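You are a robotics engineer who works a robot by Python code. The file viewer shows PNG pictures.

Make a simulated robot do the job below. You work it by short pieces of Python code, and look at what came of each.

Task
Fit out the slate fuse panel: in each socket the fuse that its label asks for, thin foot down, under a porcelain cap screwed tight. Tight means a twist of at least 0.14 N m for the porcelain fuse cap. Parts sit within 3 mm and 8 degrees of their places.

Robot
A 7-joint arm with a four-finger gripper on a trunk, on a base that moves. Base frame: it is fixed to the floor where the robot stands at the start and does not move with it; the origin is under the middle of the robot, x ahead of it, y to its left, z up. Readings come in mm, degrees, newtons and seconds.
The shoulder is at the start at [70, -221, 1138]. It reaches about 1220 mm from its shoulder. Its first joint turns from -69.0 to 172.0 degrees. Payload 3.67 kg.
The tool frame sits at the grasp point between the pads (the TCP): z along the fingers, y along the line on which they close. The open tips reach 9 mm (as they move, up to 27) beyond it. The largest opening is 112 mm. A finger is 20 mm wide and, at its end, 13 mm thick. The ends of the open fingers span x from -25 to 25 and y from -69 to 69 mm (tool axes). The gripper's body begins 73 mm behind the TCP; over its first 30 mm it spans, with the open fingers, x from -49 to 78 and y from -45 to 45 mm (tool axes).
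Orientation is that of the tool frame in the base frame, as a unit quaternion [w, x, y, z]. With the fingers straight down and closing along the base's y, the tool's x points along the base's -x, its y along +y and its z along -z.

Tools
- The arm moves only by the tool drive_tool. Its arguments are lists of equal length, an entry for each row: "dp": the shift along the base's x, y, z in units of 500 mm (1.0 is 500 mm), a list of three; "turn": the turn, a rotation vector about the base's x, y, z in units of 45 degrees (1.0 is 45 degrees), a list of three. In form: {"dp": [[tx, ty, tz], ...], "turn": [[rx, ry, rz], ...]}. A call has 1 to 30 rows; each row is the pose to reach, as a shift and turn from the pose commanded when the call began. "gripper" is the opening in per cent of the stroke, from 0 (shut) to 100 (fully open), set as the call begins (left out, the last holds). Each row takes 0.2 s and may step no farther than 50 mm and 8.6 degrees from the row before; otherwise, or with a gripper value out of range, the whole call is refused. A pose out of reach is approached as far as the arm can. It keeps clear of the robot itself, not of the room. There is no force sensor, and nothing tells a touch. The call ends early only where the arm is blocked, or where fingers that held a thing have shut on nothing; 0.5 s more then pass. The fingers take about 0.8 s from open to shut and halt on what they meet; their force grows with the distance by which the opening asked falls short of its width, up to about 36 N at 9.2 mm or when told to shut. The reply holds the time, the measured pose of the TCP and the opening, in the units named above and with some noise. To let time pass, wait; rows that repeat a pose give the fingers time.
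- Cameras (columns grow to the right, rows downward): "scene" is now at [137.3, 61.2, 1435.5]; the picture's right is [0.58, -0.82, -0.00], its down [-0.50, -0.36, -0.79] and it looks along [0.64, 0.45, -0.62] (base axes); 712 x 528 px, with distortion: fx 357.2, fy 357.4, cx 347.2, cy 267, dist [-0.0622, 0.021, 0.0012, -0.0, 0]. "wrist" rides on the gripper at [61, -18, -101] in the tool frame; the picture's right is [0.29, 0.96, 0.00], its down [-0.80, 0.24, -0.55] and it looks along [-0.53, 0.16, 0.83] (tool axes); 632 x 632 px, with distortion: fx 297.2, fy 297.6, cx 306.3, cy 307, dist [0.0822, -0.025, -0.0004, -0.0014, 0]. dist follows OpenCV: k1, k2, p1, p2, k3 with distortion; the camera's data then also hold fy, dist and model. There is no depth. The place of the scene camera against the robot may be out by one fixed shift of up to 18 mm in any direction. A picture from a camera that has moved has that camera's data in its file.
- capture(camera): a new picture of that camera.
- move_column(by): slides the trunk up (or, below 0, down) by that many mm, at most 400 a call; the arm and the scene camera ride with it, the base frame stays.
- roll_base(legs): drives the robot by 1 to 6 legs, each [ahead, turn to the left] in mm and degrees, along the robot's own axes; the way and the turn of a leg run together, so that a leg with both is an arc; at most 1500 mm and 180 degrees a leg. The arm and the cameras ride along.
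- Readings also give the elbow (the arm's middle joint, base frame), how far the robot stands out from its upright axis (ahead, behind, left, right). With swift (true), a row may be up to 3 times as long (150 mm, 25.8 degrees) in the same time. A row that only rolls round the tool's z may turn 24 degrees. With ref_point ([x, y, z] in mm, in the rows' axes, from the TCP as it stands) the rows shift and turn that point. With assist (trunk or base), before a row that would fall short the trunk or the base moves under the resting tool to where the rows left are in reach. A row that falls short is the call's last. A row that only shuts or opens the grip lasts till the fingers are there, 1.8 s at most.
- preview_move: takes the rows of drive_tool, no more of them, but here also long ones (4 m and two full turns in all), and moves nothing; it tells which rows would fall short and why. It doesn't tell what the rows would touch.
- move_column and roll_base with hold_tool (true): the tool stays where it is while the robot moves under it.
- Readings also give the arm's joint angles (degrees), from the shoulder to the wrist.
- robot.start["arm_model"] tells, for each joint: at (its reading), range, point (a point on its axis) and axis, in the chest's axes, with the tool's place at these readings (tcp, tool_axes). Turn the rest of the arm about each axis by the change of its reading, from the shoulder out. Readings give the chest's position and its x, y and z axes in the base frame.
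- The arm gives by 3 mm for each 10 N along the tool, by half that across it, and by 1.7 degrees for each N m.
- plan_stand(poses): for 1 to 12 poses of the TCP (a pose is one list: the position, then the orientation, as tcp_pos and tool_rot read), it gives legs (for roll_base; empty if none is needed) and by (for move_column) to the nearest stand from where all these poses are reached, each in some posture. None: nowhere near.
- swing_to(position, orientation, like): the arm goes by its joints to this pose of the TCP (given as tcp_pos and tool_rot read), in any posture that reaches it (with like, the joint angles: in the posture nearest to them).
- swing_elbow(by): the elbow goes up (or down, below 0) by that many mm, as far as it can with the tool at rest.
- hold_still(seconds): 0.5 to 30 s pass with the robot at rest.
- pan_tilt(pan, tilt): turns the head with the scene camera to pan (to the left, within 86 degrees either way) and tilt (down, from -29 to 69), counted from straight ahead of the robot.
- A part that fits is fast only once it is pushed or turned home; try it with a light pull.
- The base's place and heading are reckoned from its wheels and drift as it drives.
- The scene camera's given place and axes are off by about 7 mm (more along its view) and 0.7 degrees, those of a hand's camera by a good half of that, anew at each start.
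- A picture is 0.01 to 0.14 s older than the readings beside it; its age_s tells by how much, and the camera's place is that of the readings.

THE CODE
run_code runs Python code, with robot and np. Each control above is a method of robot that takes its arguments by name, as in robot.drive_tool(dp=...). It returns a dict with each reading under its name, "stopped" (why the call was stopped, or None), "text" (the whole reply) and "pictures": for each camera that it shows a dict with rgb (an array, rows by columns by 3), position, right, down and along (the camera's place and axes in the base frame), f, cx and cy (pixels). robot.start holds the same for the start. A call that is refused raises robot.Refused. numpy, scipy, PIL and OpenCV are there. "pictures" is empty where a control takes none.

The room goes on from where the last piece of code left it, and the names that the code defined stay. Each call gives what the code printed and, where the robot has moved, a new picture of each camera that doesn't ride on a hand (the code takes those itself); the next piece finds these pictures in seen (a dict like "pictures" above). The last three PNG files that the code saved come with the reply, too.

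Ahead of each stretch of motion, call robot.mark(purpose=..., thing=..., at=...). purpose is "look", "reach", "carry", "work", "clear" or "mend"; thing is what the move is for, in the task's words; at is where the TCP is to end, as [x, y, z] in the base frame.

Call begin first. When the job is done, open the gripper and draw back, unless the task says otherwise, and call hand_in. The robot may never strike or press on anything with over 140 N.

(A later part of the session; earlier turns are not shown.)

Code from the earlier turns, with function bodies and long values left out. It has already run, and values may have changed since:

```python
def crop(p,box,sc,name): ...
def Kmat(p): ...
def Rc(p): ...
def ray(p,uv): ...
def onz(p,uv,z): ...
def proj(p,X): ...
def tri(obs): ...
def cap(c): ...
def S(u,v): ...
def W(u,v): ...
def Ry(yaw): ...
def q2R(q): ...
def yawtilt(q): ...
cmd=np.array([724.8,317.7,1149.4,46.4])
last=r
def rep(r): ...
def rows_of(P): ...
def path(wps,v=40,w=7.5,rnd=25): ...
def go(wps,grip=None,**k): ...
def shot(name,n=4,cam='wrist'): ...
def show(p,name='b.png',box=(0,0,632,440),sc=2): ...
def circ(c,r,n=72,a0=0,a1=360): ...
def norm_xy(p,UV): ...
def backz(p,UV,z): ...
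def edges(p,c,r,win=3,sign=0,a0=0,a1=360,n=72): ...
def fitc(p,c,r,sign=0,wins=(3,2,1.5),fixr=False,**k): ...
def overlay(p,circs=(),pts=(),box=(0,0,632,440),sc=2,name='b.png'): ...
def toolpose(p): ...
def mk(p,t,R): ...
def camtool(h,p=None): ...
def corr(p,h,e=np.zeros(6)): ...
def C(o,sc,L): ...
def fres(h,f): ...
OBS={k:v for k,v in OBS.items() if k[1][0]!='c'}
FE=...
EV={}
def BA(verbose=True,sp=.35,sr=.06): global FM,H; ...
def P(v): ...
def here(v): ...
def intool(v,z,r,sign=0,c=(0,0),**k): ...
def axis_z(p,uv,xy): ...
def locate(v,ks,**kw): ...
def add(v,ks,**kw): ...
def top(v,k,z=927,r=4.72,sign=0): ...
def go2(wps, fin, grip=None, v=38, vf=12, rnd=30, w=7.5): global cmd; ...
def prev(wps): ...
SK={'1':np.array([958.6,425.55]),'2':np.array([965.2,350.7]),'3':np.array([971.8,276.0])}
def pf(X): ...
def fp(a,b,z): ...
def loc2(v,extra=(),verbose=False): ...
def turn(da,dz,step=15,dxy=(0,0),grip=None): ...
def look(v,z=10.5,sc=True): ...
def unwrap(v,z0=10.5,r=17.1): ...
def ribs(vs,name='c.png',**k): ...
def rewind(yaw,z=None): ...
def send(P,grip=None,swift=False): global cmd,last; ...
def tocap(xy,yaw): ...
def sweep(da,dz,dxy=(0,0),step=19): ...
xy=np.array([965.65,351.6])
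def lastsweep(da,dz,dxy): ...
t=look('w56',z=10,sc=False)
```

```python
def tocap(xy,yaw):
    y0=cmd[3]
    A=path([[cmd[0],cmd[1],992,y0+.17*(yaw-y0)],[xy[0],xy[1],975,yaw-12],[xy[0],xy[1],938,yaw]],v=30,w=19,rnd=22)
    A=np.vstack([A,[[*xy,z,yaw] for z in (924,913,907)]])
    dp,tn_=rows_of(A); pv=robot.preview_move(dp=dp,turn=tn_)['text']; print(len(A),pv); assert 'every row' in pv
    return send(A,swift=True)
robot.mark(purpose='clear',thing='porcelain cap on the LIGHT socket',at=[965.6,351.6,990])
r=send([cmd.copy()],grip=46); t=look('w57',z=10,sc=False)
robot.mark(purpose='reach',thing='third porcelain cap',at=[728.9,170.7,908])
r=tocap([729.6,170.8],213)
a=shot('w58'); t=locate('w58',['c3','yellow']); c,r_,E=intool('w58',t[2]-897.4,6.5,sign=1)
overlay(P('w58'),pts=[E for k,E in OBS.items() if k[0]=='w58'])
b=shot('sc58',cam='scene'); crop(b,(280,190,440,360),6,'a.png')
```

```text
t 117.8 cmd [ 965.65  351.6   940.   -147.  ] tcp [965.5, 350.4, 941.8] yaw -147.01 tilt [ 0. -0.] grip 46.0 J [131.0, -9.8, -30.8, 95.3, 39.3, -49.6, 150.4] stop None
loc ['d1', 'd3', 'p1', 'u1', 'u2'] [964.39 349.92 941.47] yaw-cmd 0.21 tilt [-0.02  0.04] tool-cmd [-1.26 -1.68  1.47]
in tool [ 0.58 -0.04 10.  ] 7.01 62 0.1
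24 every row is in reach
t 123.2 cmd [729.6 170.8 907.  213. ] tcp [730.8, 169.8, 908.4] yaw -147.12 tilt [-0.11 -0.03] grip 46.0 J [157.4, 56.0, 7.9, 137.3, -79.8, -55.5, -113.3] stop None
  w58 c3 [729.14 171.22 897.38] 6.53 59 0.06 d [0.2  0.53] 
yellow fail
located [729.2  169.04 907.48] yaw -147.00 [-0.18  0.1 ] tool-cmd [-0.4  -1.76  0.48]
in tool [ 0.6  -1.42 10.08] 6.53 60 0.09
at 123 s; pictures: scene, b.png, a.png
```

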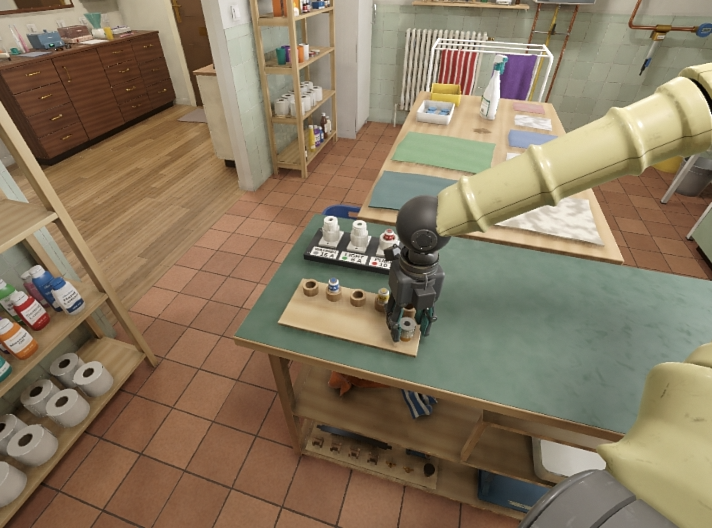

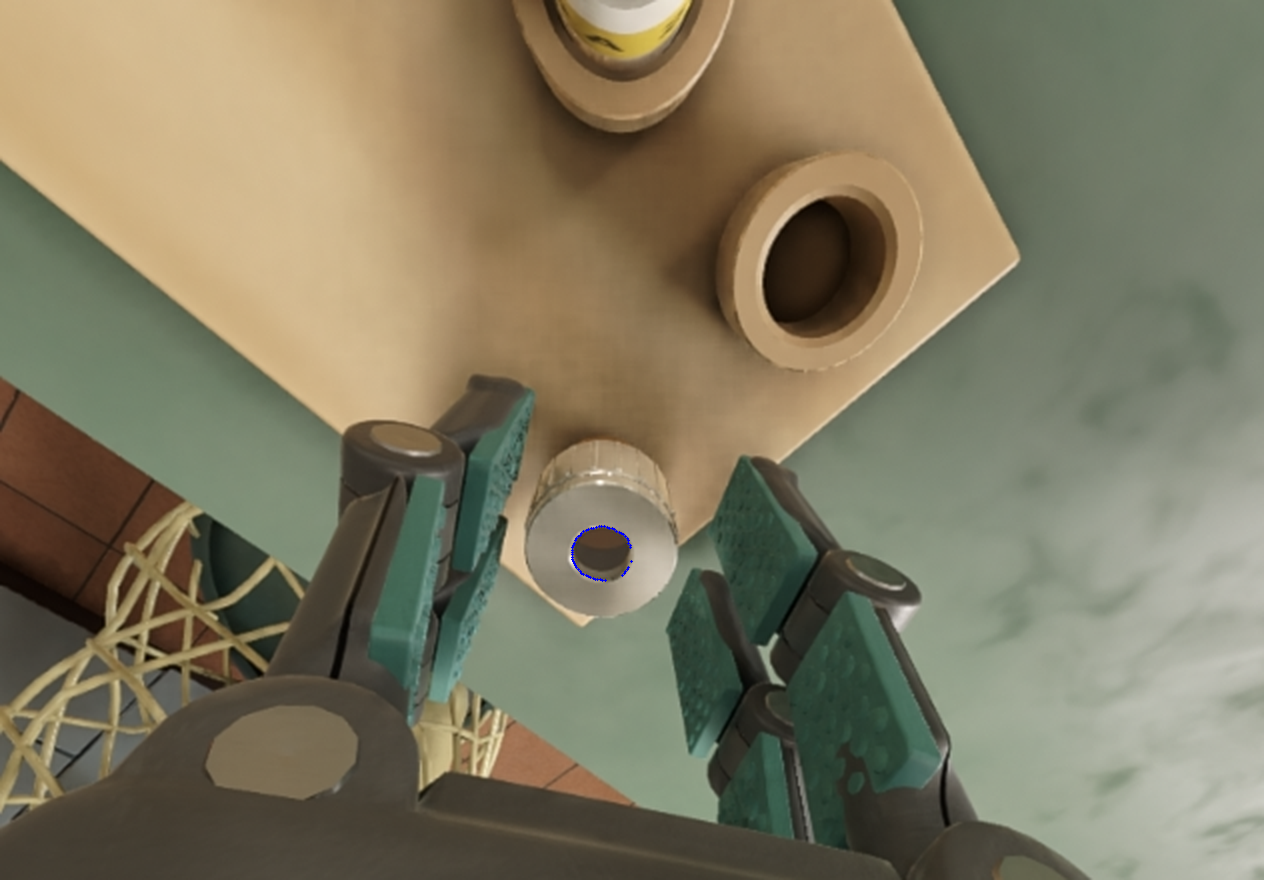

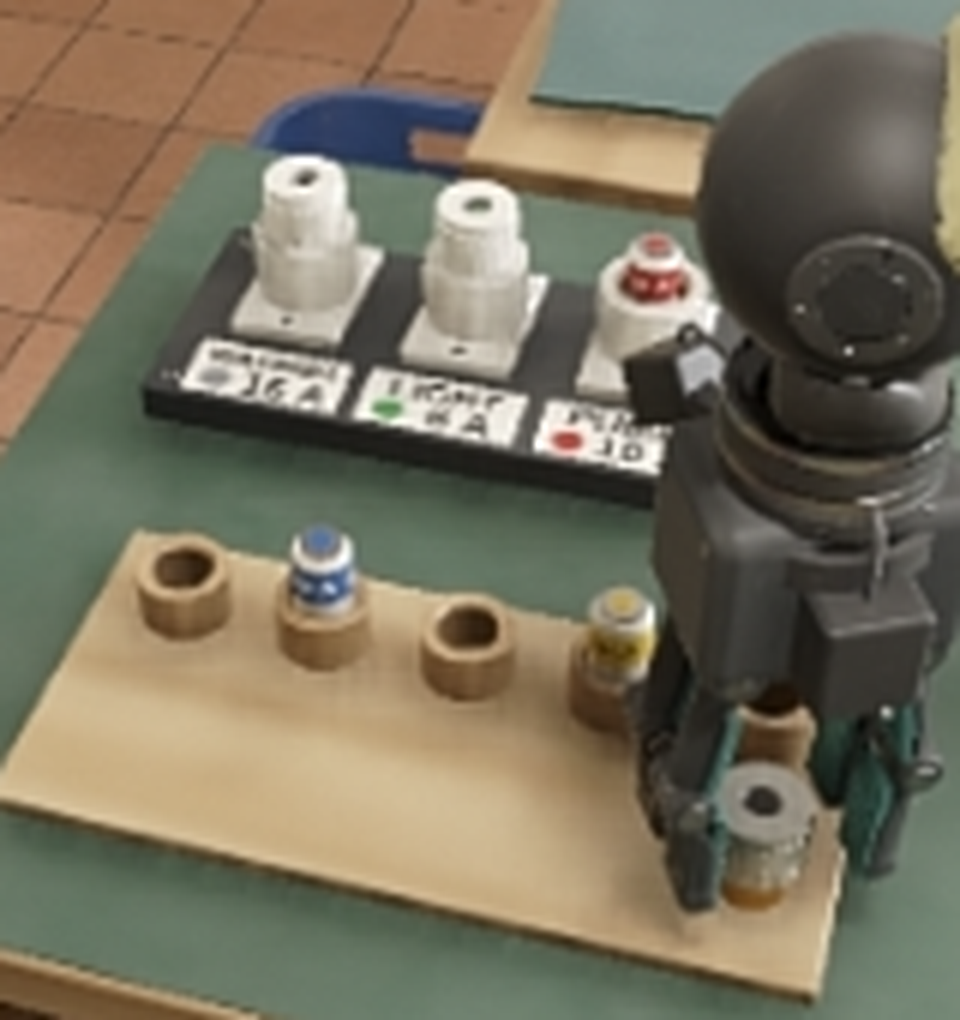

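```python
d=FE['c3'][:2]-t[:2]
r=send([cmd+np.r_[d*.7,0,0]]*2,grip=28.5)
a=shot('w59'); c,r_,E=intool('w59',10.3,6.5,sign=1)
assert 30.5<r['grip_width']<34 and np.linalg.norm(c[:2])<1.2
robot.mark(purpose='carry',thing='porcelain cap to the PUMP socket',at=[971.8,276,953])
r=go2([[cmd[0],cmd[1],990,214],[972.3,276.9,1010,219]],[972.3,276.9,985,219],rnd=45)
t=look('w60',z=10.3); print(last['text'])
```

```text
t 123.6 cmd [729.42 171.95 907.   213.  ] tcp [731.0, 169.7, 909.5] yaw -147.12 tilt [-0.11 -0.03] grip 32.2 J [157.4, 56.0, 8.1, 137.3, -79.6, -55.6, -113.3] stop None
in tool [ 0.26  0.36 10.3 ] 6.51 72 0.07
t 126.7 cmd [972.3 276.9 985.  219. ] tcp [973.5, 275.8, 985.2] yaw -141.36 tilt [-0.08  0.22] grip 32.2 J [142.2, 48.8, 22.1, 99.7, -60.0, -64.9, -148.1] stop None
loc ['d2', 'p4', 'u2', 'u3'] [972.62 275.48 985.19] yaw-cmd -0.25 tilt [-0.05  0.2 ] tool-cmd [ 0.32 -1.42  0.19]
in tool [ 0.01  0.11 10.3 ] 6.69 63 0.14
clock: 126.7
tcp_pos: [973.5, 275.8, 985.2]
tool_rot: [0.002, 0.944, 0.331, 0.0]
grip_width: 32.2
joint angles: [142.2, 48.8, 22.1, 99.7, -60.0, -64.9, -148.1]
elbow: [792.7, -128.8, 1393.7]
joints allow a turn about the tool's z of: [360.0, -30.0]
trunk travel left (down, up): [-586.0, 254.0]
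robot x, y, heading: [143.3, 61.3, 46.2]
stands out: [818.0, 280.0, 300.0, 701.0]
chest position: [144.1, 60.7, 1137.1]
chest axes: [[0.6906, 0.7232, -0.0002], [-0.7232, 0.6906, 0.0007], [0.0007, -0.0003, 1.0]]
head pan, tilt: [-25.9, 41.9]
at 127 s; pictures: scene, b.png, a.png
```

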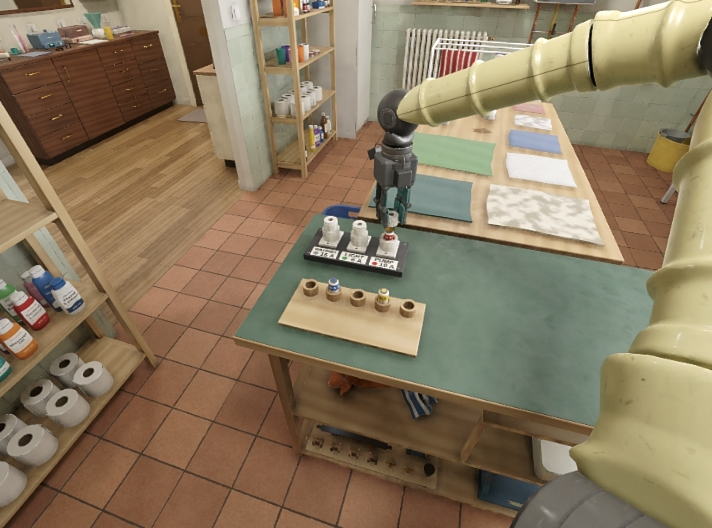

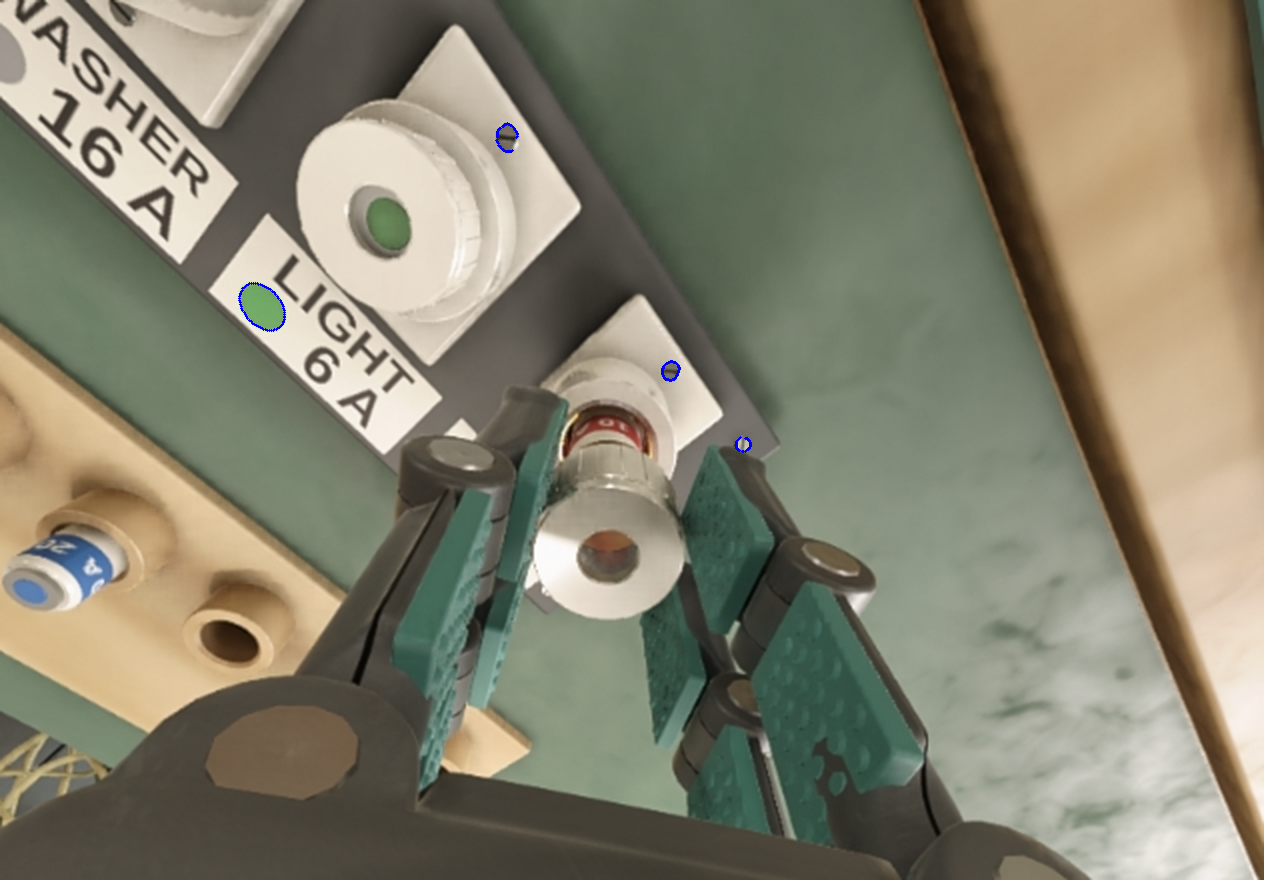

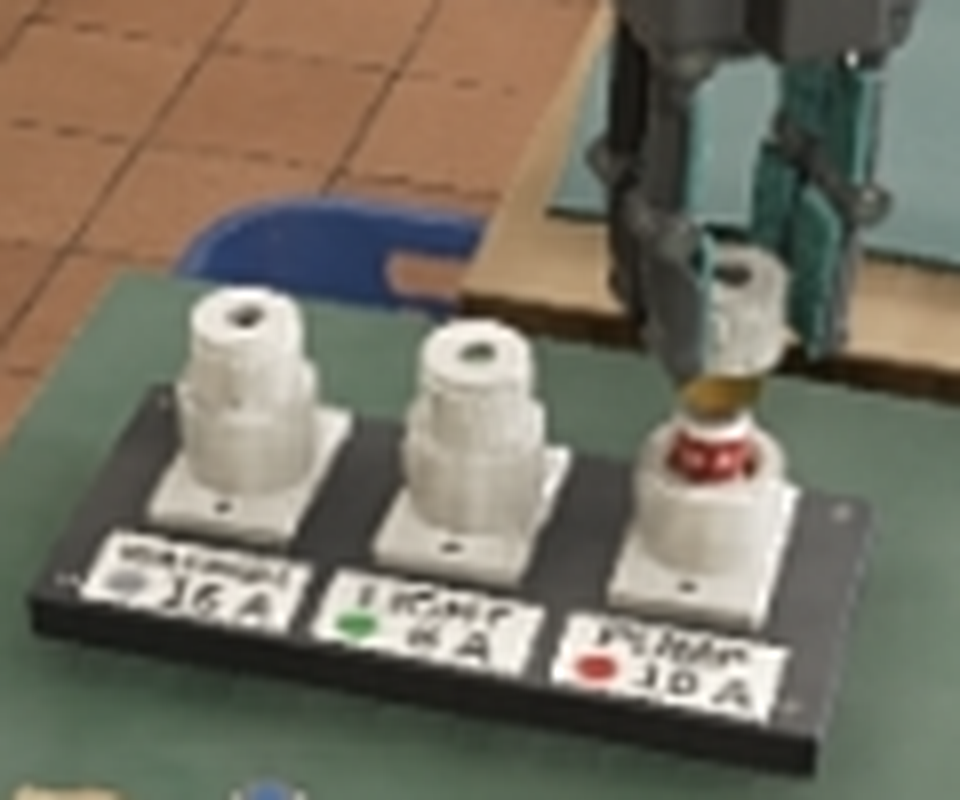

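```python
xy=np.array([971.7,277.4])
dp,tn_=rows_of([[*xy,951,219],[*xy,950,100],[*xy,948,-20],[*xy,947,-160]]); pv=robot.preview_move(dp=dp,turn=tn_)['text']; print(pv); assert 'every row' in pv
r=go([[*xy,981,219],[*xy,951.2,219]],v=7,rnd=2)
t=look('w61',z=10.5,sc=False)
assert 952<t[2]<955.2 and np.linalg.norm(t[:2]-SK['3'])<1.2
robot.mark(purpose='work',thing='screw the porcelain cap into the PUMP socket',at=[971.8,276,941])
xy=np.array([972.1,276.95])
r=sweep(-370,-4.0,dxy=xy-cmd[:2]); t=look('w62',z=10.5,sc=False); ribs(['w60','w61','w62'],z0=10.5)
```

```text
every row is in reach
t 128.3 cmd [971.7 277.4 951.2 219. ] tcp [972.3, 275.2, 954.3] yaw -141.35 tilt [-0.18  0.18] grip 32.2 J [139.7, 49.0, 22.2, 100.1, -61.6, -62.5, -147.1] stop None
loc ['d2', 'p3', 'u2', 'u3'] [971.6  276.21 954.75] yaw-cmd -0.25 tilt [-0.3   0.26] tool-cmd [-0.1  -1.19  3.55]
in tool [-0.08 -0.02 10.5 ] 6.66 64 0.16
t 132.9 cmd [ 972.1   276.95  947.2  -151.  ] tcp [972.0, 276.5, 950.9] yaw -150.57 tilt [-0.16 -0.28] grip 32.2 J [130.2, -11.1, -39.5, 100.3, 48.0, -51.9, 141.3] stop None
loc ['d2', 'p3', 'p4', 'u2', 'u3'] [971.81 275.64 950.16] yaw-cmd 0.51 tilt [-0.15 -0.39] tool-cmd [-0.29 -1.31  2.96]
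in tool [-0.24  0.14 10.5 ] 6.79 58 0.1
at 133 s; pictures: scene, b.png, c.png
```

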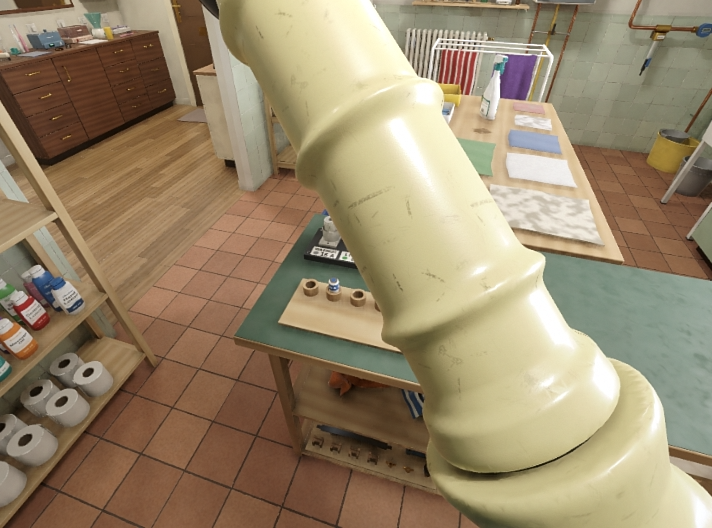

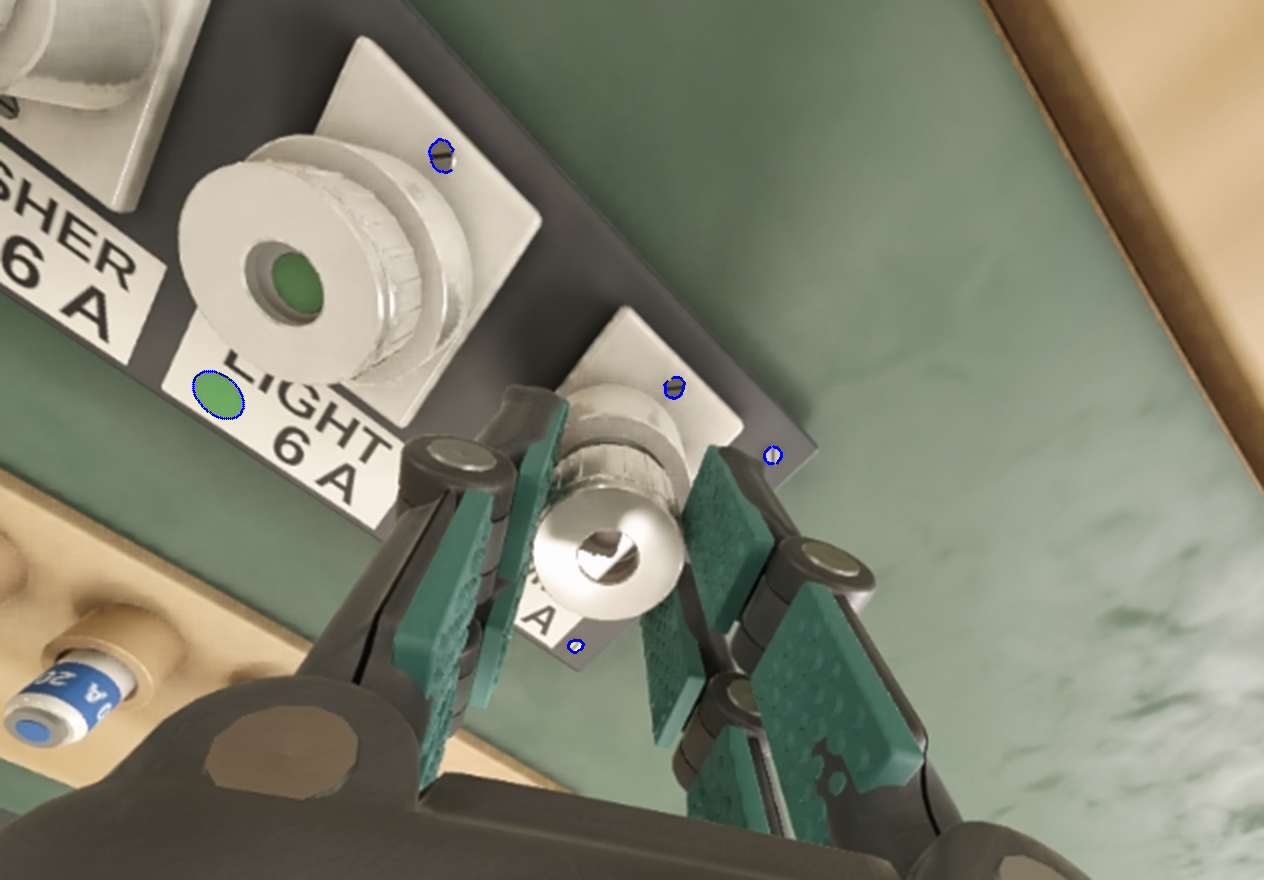

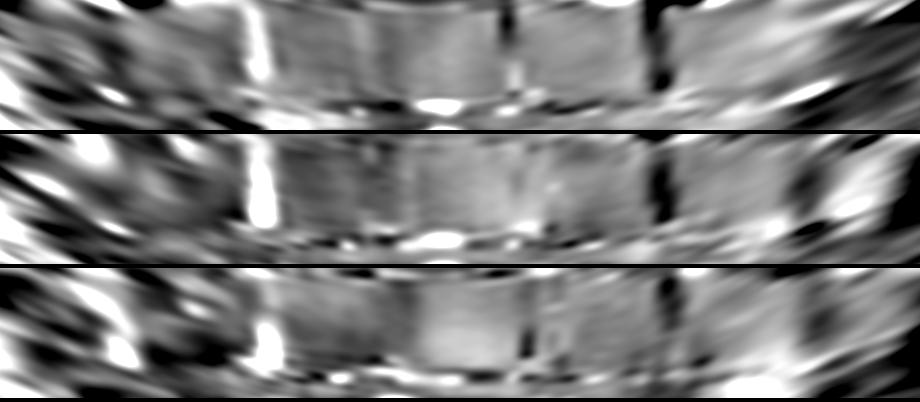

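```python
r=rewind(209,948.6); t=look('w63',z=10,sc=False)
assert np.linalg.norm(t[:2]-SK['3'])<1.8
r=send([cmd+np.r_[.6*(SK['3']-t[:2]),0,0]]*2,grip=28.5); t=look('w64',z=10,sc=False)
r=sweep(-360,-4.9,dxy=xy-cmd[:2]); t=look('w65',z=10,sc=False); ribs(['w62','w64','w65'],z0=10)
```

```text
t 137.6 cmd [972.1  276.95 948.6  209.  ] tcp [972.3, 275.9, 948.0] yaw -151.18 tilt [-0.11 -0.03] grip 46.6 J [140.0, 48.1, 20.6, 100.3, -60.7, -60.9, -137.8] stop None
loc ['d2', 'p3', 'u2', 'u3'] [971.49 275.93 948.95] yaw-cmd -0.05 tilt [-0.23  0.12] tool-cmd [-0.61 -1.02  0.35]
in tool [-0.56  0.28 10.  ] 6.88 55 0.11
t 138.6 cmd [972.28 276.99 948.6  209.  ] tcp [972.1, 275.8, 948.4] yaw -151.04 tilt [-0.03  0.11] grip 32.1 J [140.0, 48.2, 20.6, 100.3, -60.6, -61.0, -137.9] stop None
loc ['d2', 'p3', 'p4', 'u2', 'u3'] [971.26 275.77 949.34] yaw-cmd -0.03 tilt [-0.15  0.14] tool-cmd [-1.03 -1.22  0.74]
in tool [-0.04  0.24 10.  ] 6.81 60 0.13
t 143.0 cmd [ 972.1   276.95  943.7  -151.  ] tcp [971.6, 275.4, 945.4] yaw -151.40 tilt [-0.3 -0.2] grip 32.1 J [129.9, -11.1, -39.3, 100.5, 48.2, -51.4, 141.9] stop None
loc ['d2', 'p3', 'p4', 'u2', 'u3'] [971.36 275.7  945.91] yaw-cmd -0.20 tilt [-0.34 -0.16] tool-cmd [-0.74 -1.25  2.21]
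in tool [ 0.05  0.03 10.  ] 6.98 55 0.08
at 143 s; pictures: scene, b.png, c.png
```

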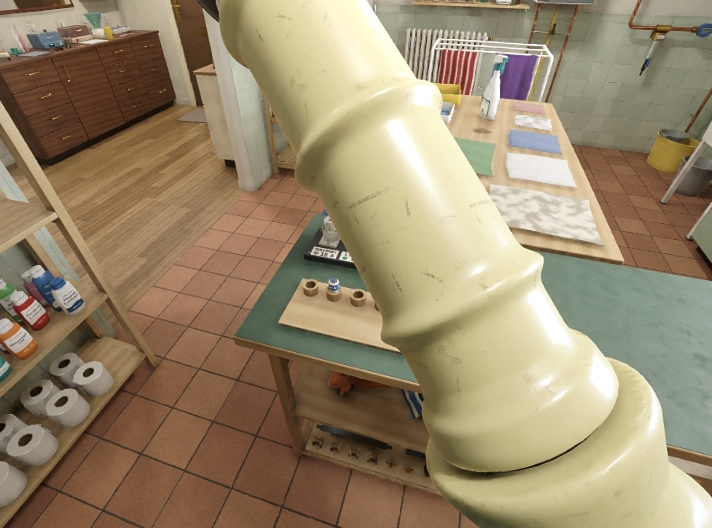

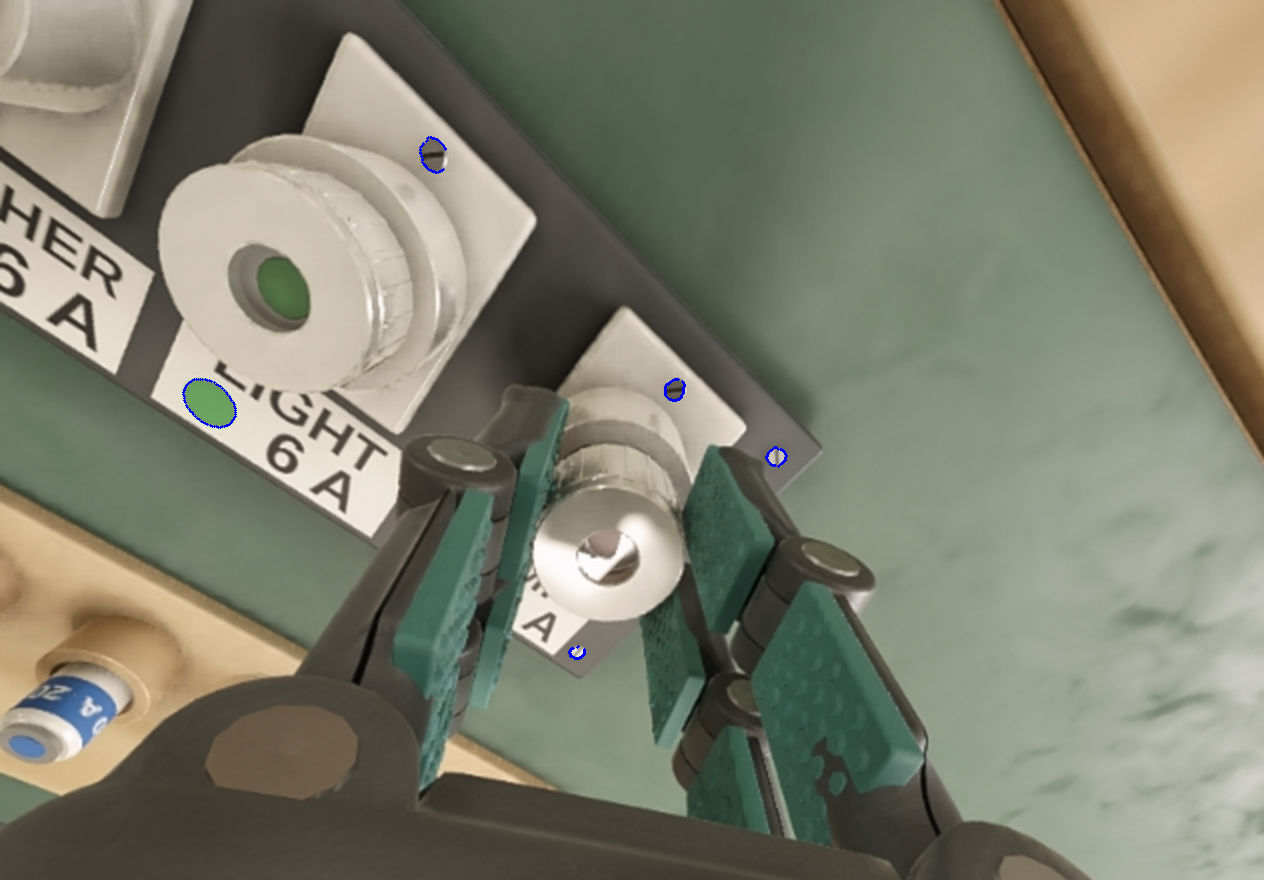

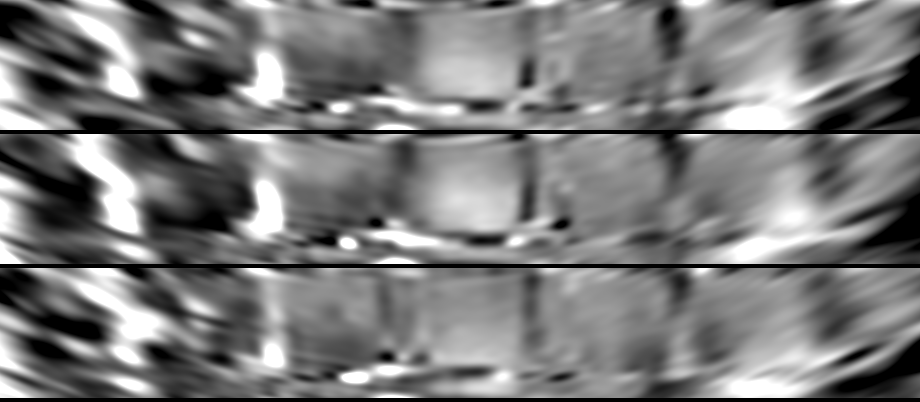

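```python
r=rewind(209,944.6); t=look('w66',z=10,sc=False)
assert np.linalg.norm(t[:2]-SK['3'])<1.8
r=send([cmd+np.r_[.6*(SK['3']-t[:2]),0,0]]*2,grip=25.3); t=look('w67',z=10,sc=False)
r=lastsweep(-360,-4.6,xy-cmd[:2]); t=look('w68',z=10,sc=False); ribs(['w65','w67','w68'],z0=10); print(last['text'])
```

```text
t 147.3 cmd [972.1  276.95 944.6  209.  ] tcp [971.4, 275.0, 945.4] yaw -150.82 tilt [-0.14  0.08] grip 46.0 J [139.5, 48.4, 20.9, 100.4, -61.1, -60.8, -137.9] stop None
loc ['d2', 'p3', 'p4', 'u2', 'u3'] [971.03 275.3  945.87] yaw-cmd 0.25 tilt [-0.28 -0.06] tool-cmd [-1.07 -1.65  1.27]
in tool [ 0.45 -0.1  10.  ] 6.93 60 0.1
t 148.0 cmd [972.56 277.37 944.6  209.  ] tcp [971.9, 275.6, 945.8] yaw -150.82 tilt [-0.14  0.08] grip 31.7 J [139.5, 48.3, 21.0, 100.2, -60.9, -60.9, -138.1] stop None
loc ['d2', 'p3', 'p4', 'u2'] [971.62 275.89 946.04] yaw-cmd 0.26 tilt [-0.1   0.02] tool-cmd [-0.94 -1.48  1.44]
in tool [-0.08  0.03 10.  ] 6.98 55 0.06
t 153.2 cmd [ 972.1   276.95  940.   -151.  ] tcp [971.6, 277.0, 943.3] yaw -150.09 tilt [-0.06  0.22] grip 32.3 J [130.0, -10.7, -38.8, 100.2, 47.1, -51.1, 141.6] stop None
loc ['d2', 'p3', 'p4', 'u2', 'u3'] [971.56 275.79 942.46] yaw-cmd 0.98 tilt [-0.04  0.05] tool-cmd [-0.54 -1.16  2.46]
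in tool [-0.08  0.07 10.  ] 6.99 58 0.08
clock: 153.2
tcp_pos: [971.6, 277.0, 943.3]
tool_rot: [0.002, 0.966, 0.258, 0.0]
grip_width: 32.3
joint angles: [130.0, -10.7, -38.8, 100.2, 47.1, -51.1, 141.6]
elbow: [580.9, 310.1, 1444.8]
joints allow a turn about the tool's z of: [40.0, -360.0]
trunk travel left (down, up): [-586.0, 254.0]
robot x, y, heading: [143.3, 61.3, 46.2]
stands out: [818.0, 280.0, 300.0, 521.0]
chest position: [141.7, 59.6, 1136.3]
chest axes: [[0.6906, 0.7232, -0.0001], [-0.7232, 0.6906, 0.0006], [0.0005, -0.0003, 1.0]]
head pan, tilt: [-25.9, 41.9]
at 153 s; pictures: scene, b.png, c.png
```

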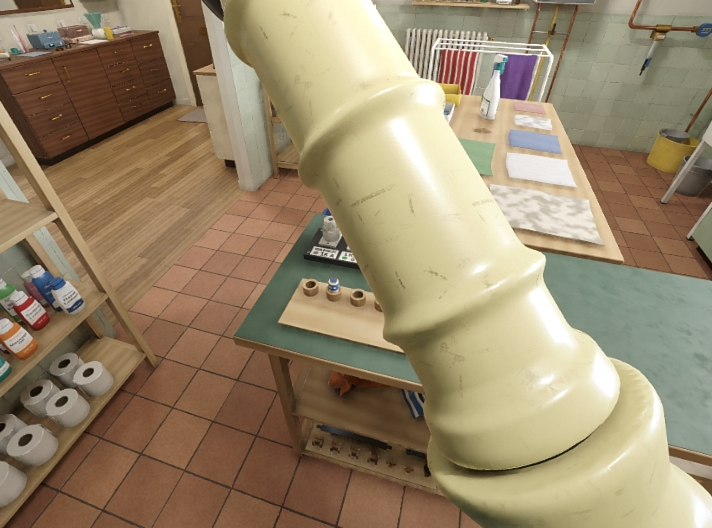

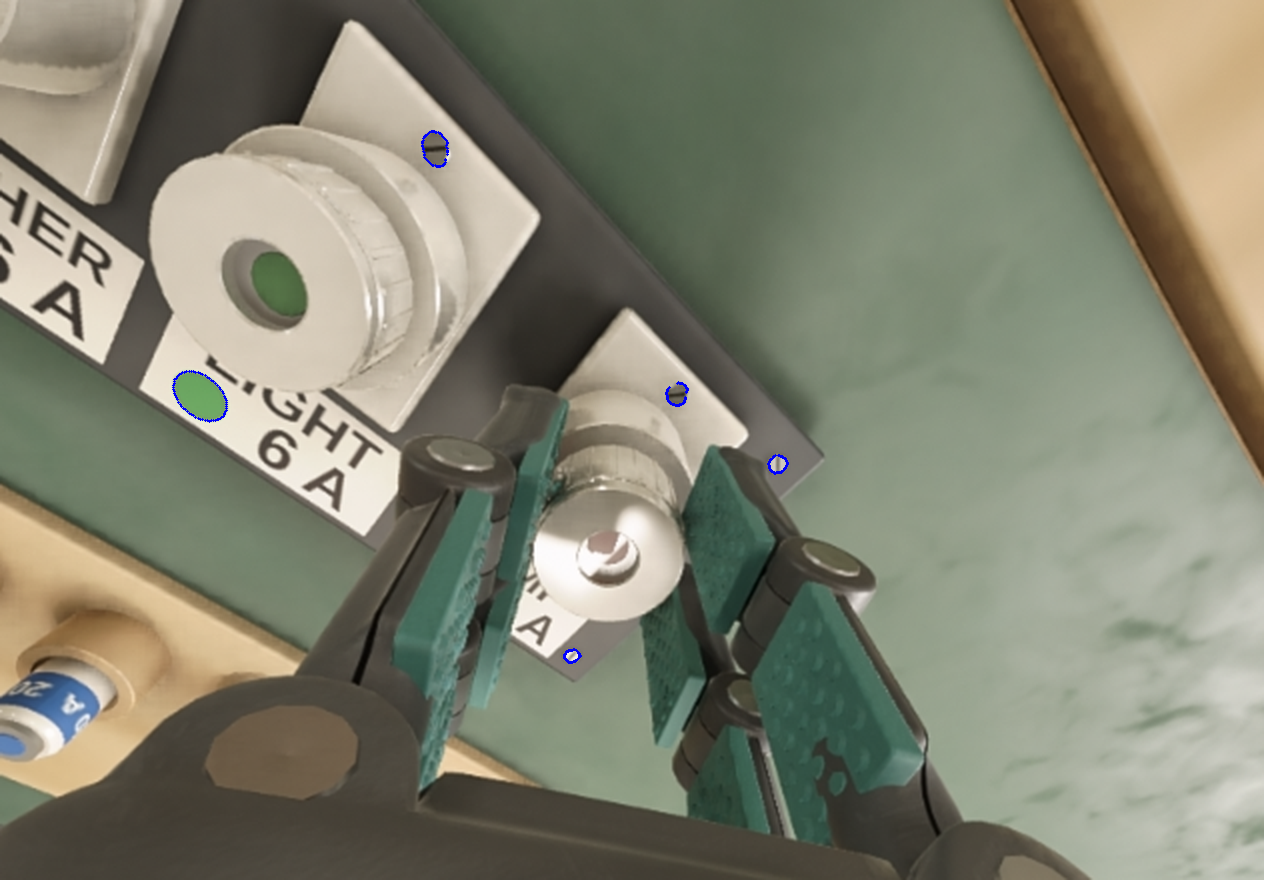

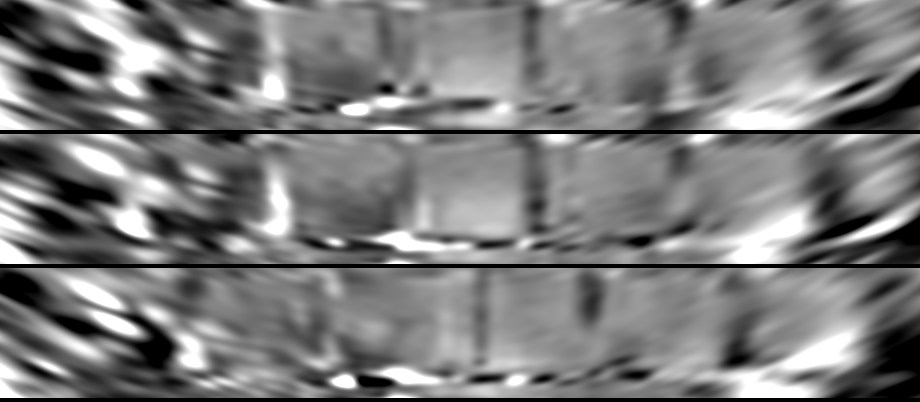

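```python
robot.mark(purpose='clear',thing='fitted fuse panel',at=[840,305,1060])
r=send([cmd.copy()],grip=50); t=look('w69',z=10,sc=False)
r=send(path([[cmd[0],cmd[1],995,-128]],v=25,w=8.3))
r=send(path([[840,305,1060,5]],v=30,w=18),grip=112,swift=True)
a=shot('w70'); t=loc2('w70')
Es=[]
for k in '123':
    try: Es.append(top('w70',k,z=931.8,r=6.4,sign=1))
    except Exception as e: print(k,'no fit')
add('w70',['blue','yellow'])
print('panel offset (view correction)',EV['w70'])
show(a); crop(a,(170,230,440,400),5,'c.png')
b=shot('sc70',cam='scene'); crop(b,(270,190,440,365),6,'a.png')
```

```text
t 154.0 cmd [ 972.1   276.95  940.   -151.  ] tcp [970.7, 275.8, 942.8] yaw -150.82 tilt [-0.03  0.11] grip 50.6 J [129.9, -10.8, -38.8, 100.3, 47.3, -51.2, 142.2] stop None
loc ['d2', 'p3', 'u2', 'u3'] [971.1  276.39 942.29] yaw-cmd 0.23 tilt [-0.12  0.12] tool-cmd [-1.   -0.56  2.29]
in tool [ 0.04  0.8  10.  ] 6.89 59 0.16
t 155.5 cmd [ 972.1   276.95  995.   -128.  ] tcp [971.9, 275.7, 995.7] yaw -128.15 tilt [-0.15  0.05] grip 50.6 J [135.7, -9.0, -36.6, 99.7, 39.4, -52.5, 124.9] stop None
t 158.0 cmd [ 840.  305. 1060.    5.] tcp [839.9, 305.0, 1063.4] yaw 4.93 tilt [-0.11 -0.  ] grip 111.7 J [157.8, 6.1, -8.8, 112.7, -3.5, -44.3, 33.5] stop None
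loc ['d1', 'd2', 'd3', 'p1', 'p4', 't1', 't3'] [ 839.19  304.76 1063.  ] yaw-cmd 0.07 tilt [-0.13  0.14] tool-cmd [-0.81 -0.24  3.  ]
 top 1 [959.24 426.3  931.8 ] r 6.24 n 71 off [0.64 0.75] | on axis z 932.8 [-0.11  0.14]
 top 2 [965.97 351.04 931.8 ] r 6.19 n 67 off [0.77 0.34] | on axis z 932.8 [-0.02  0.05]
 top 3 [972.46 276.05 931.8 ] r 6.25 n 69 off [0.66 0.05] | on axis z 932.6 [0.   0.07]
  w70 blue [782.2  345.8  907.55] 4.67 66 0.06 d [ 0.07 -0.29] 
  w70 yellow [790.36 235.82 907.54] 4.71 72 0.06 d [-0.03 -0.19] 
panel offset (view correction) [ 0.23 -0.16  0.11  0.    0.01  0.07]
at 158 s; pictures: scene, b.png, c.png, a.png
```

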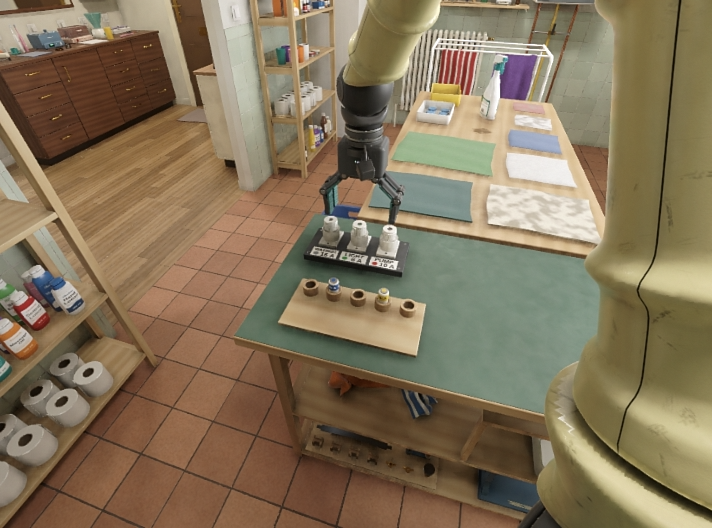

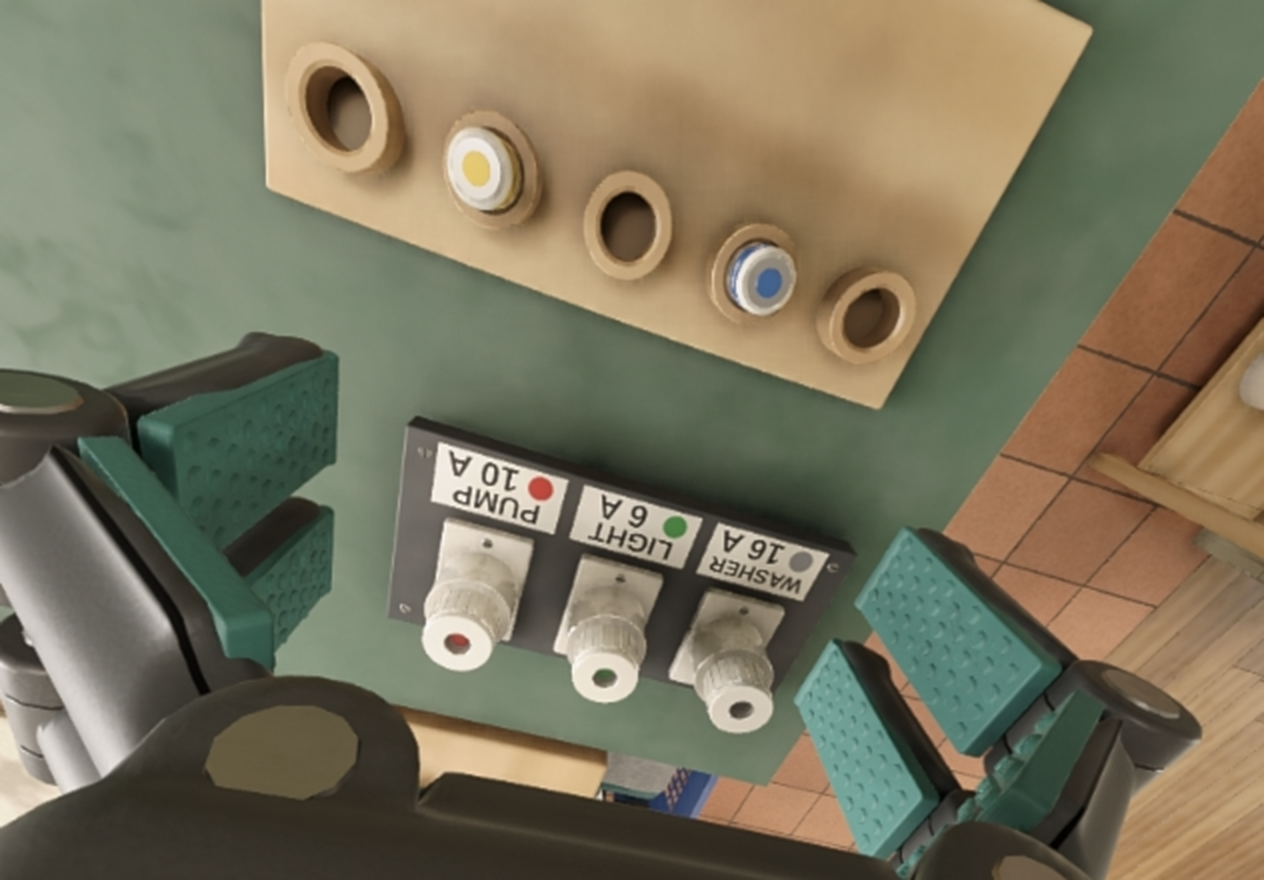

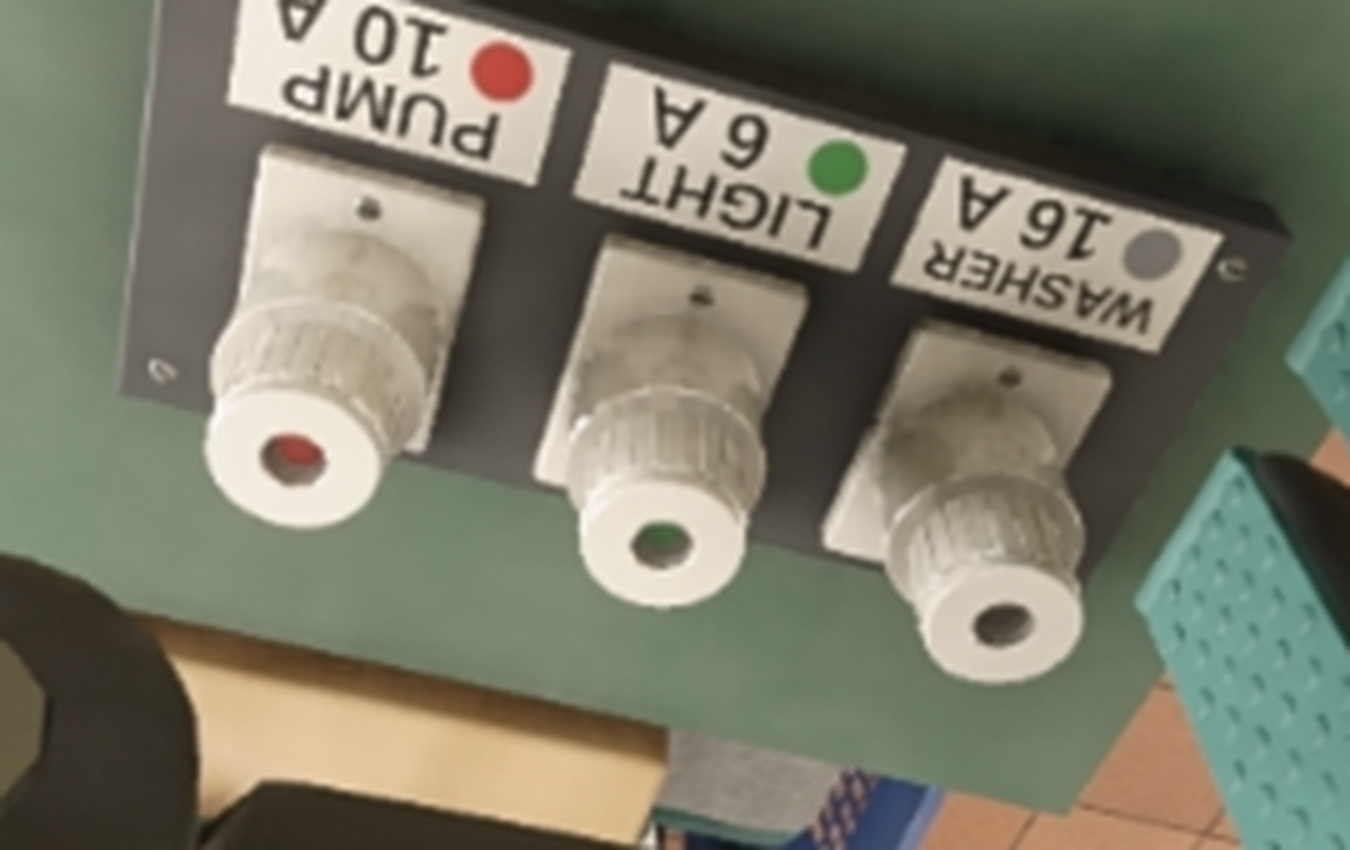

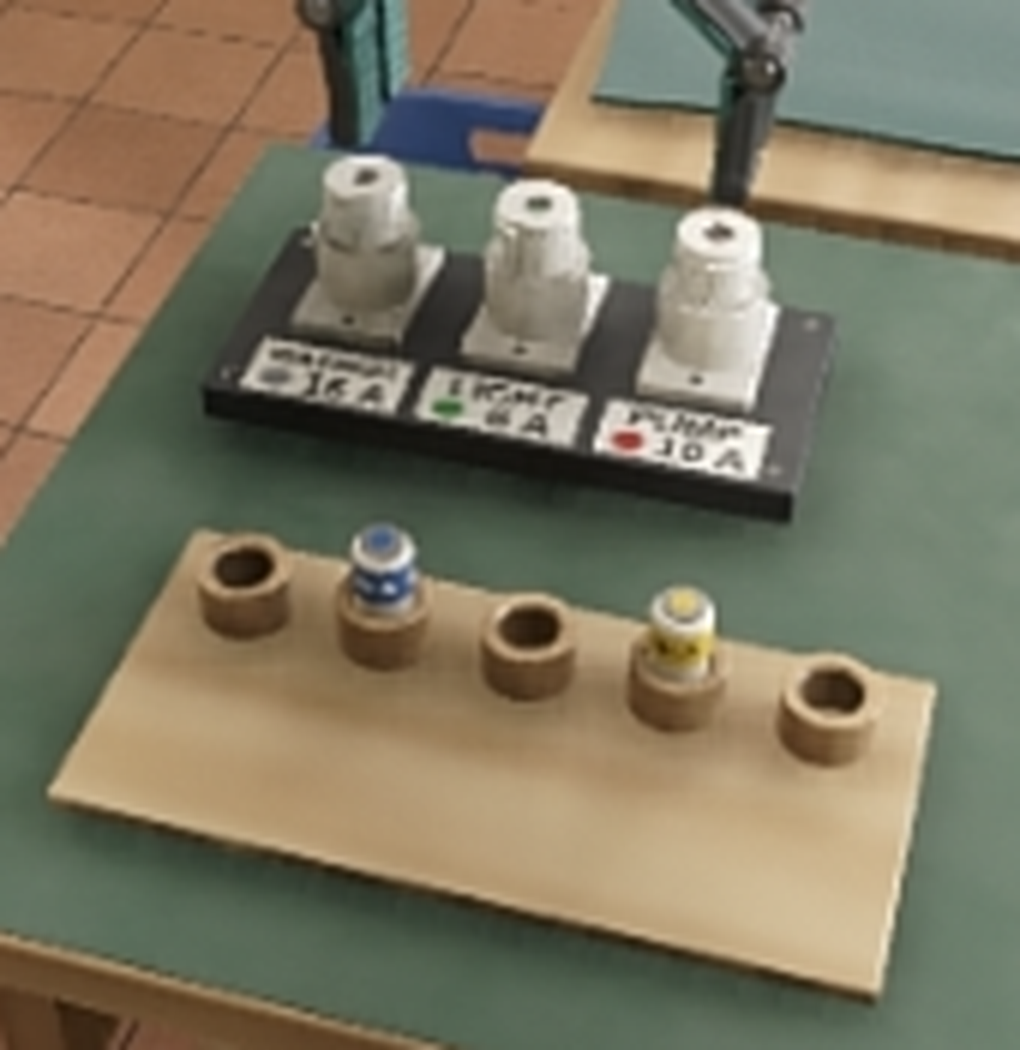

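Request:
hand_in()

```text
Handed in.
```

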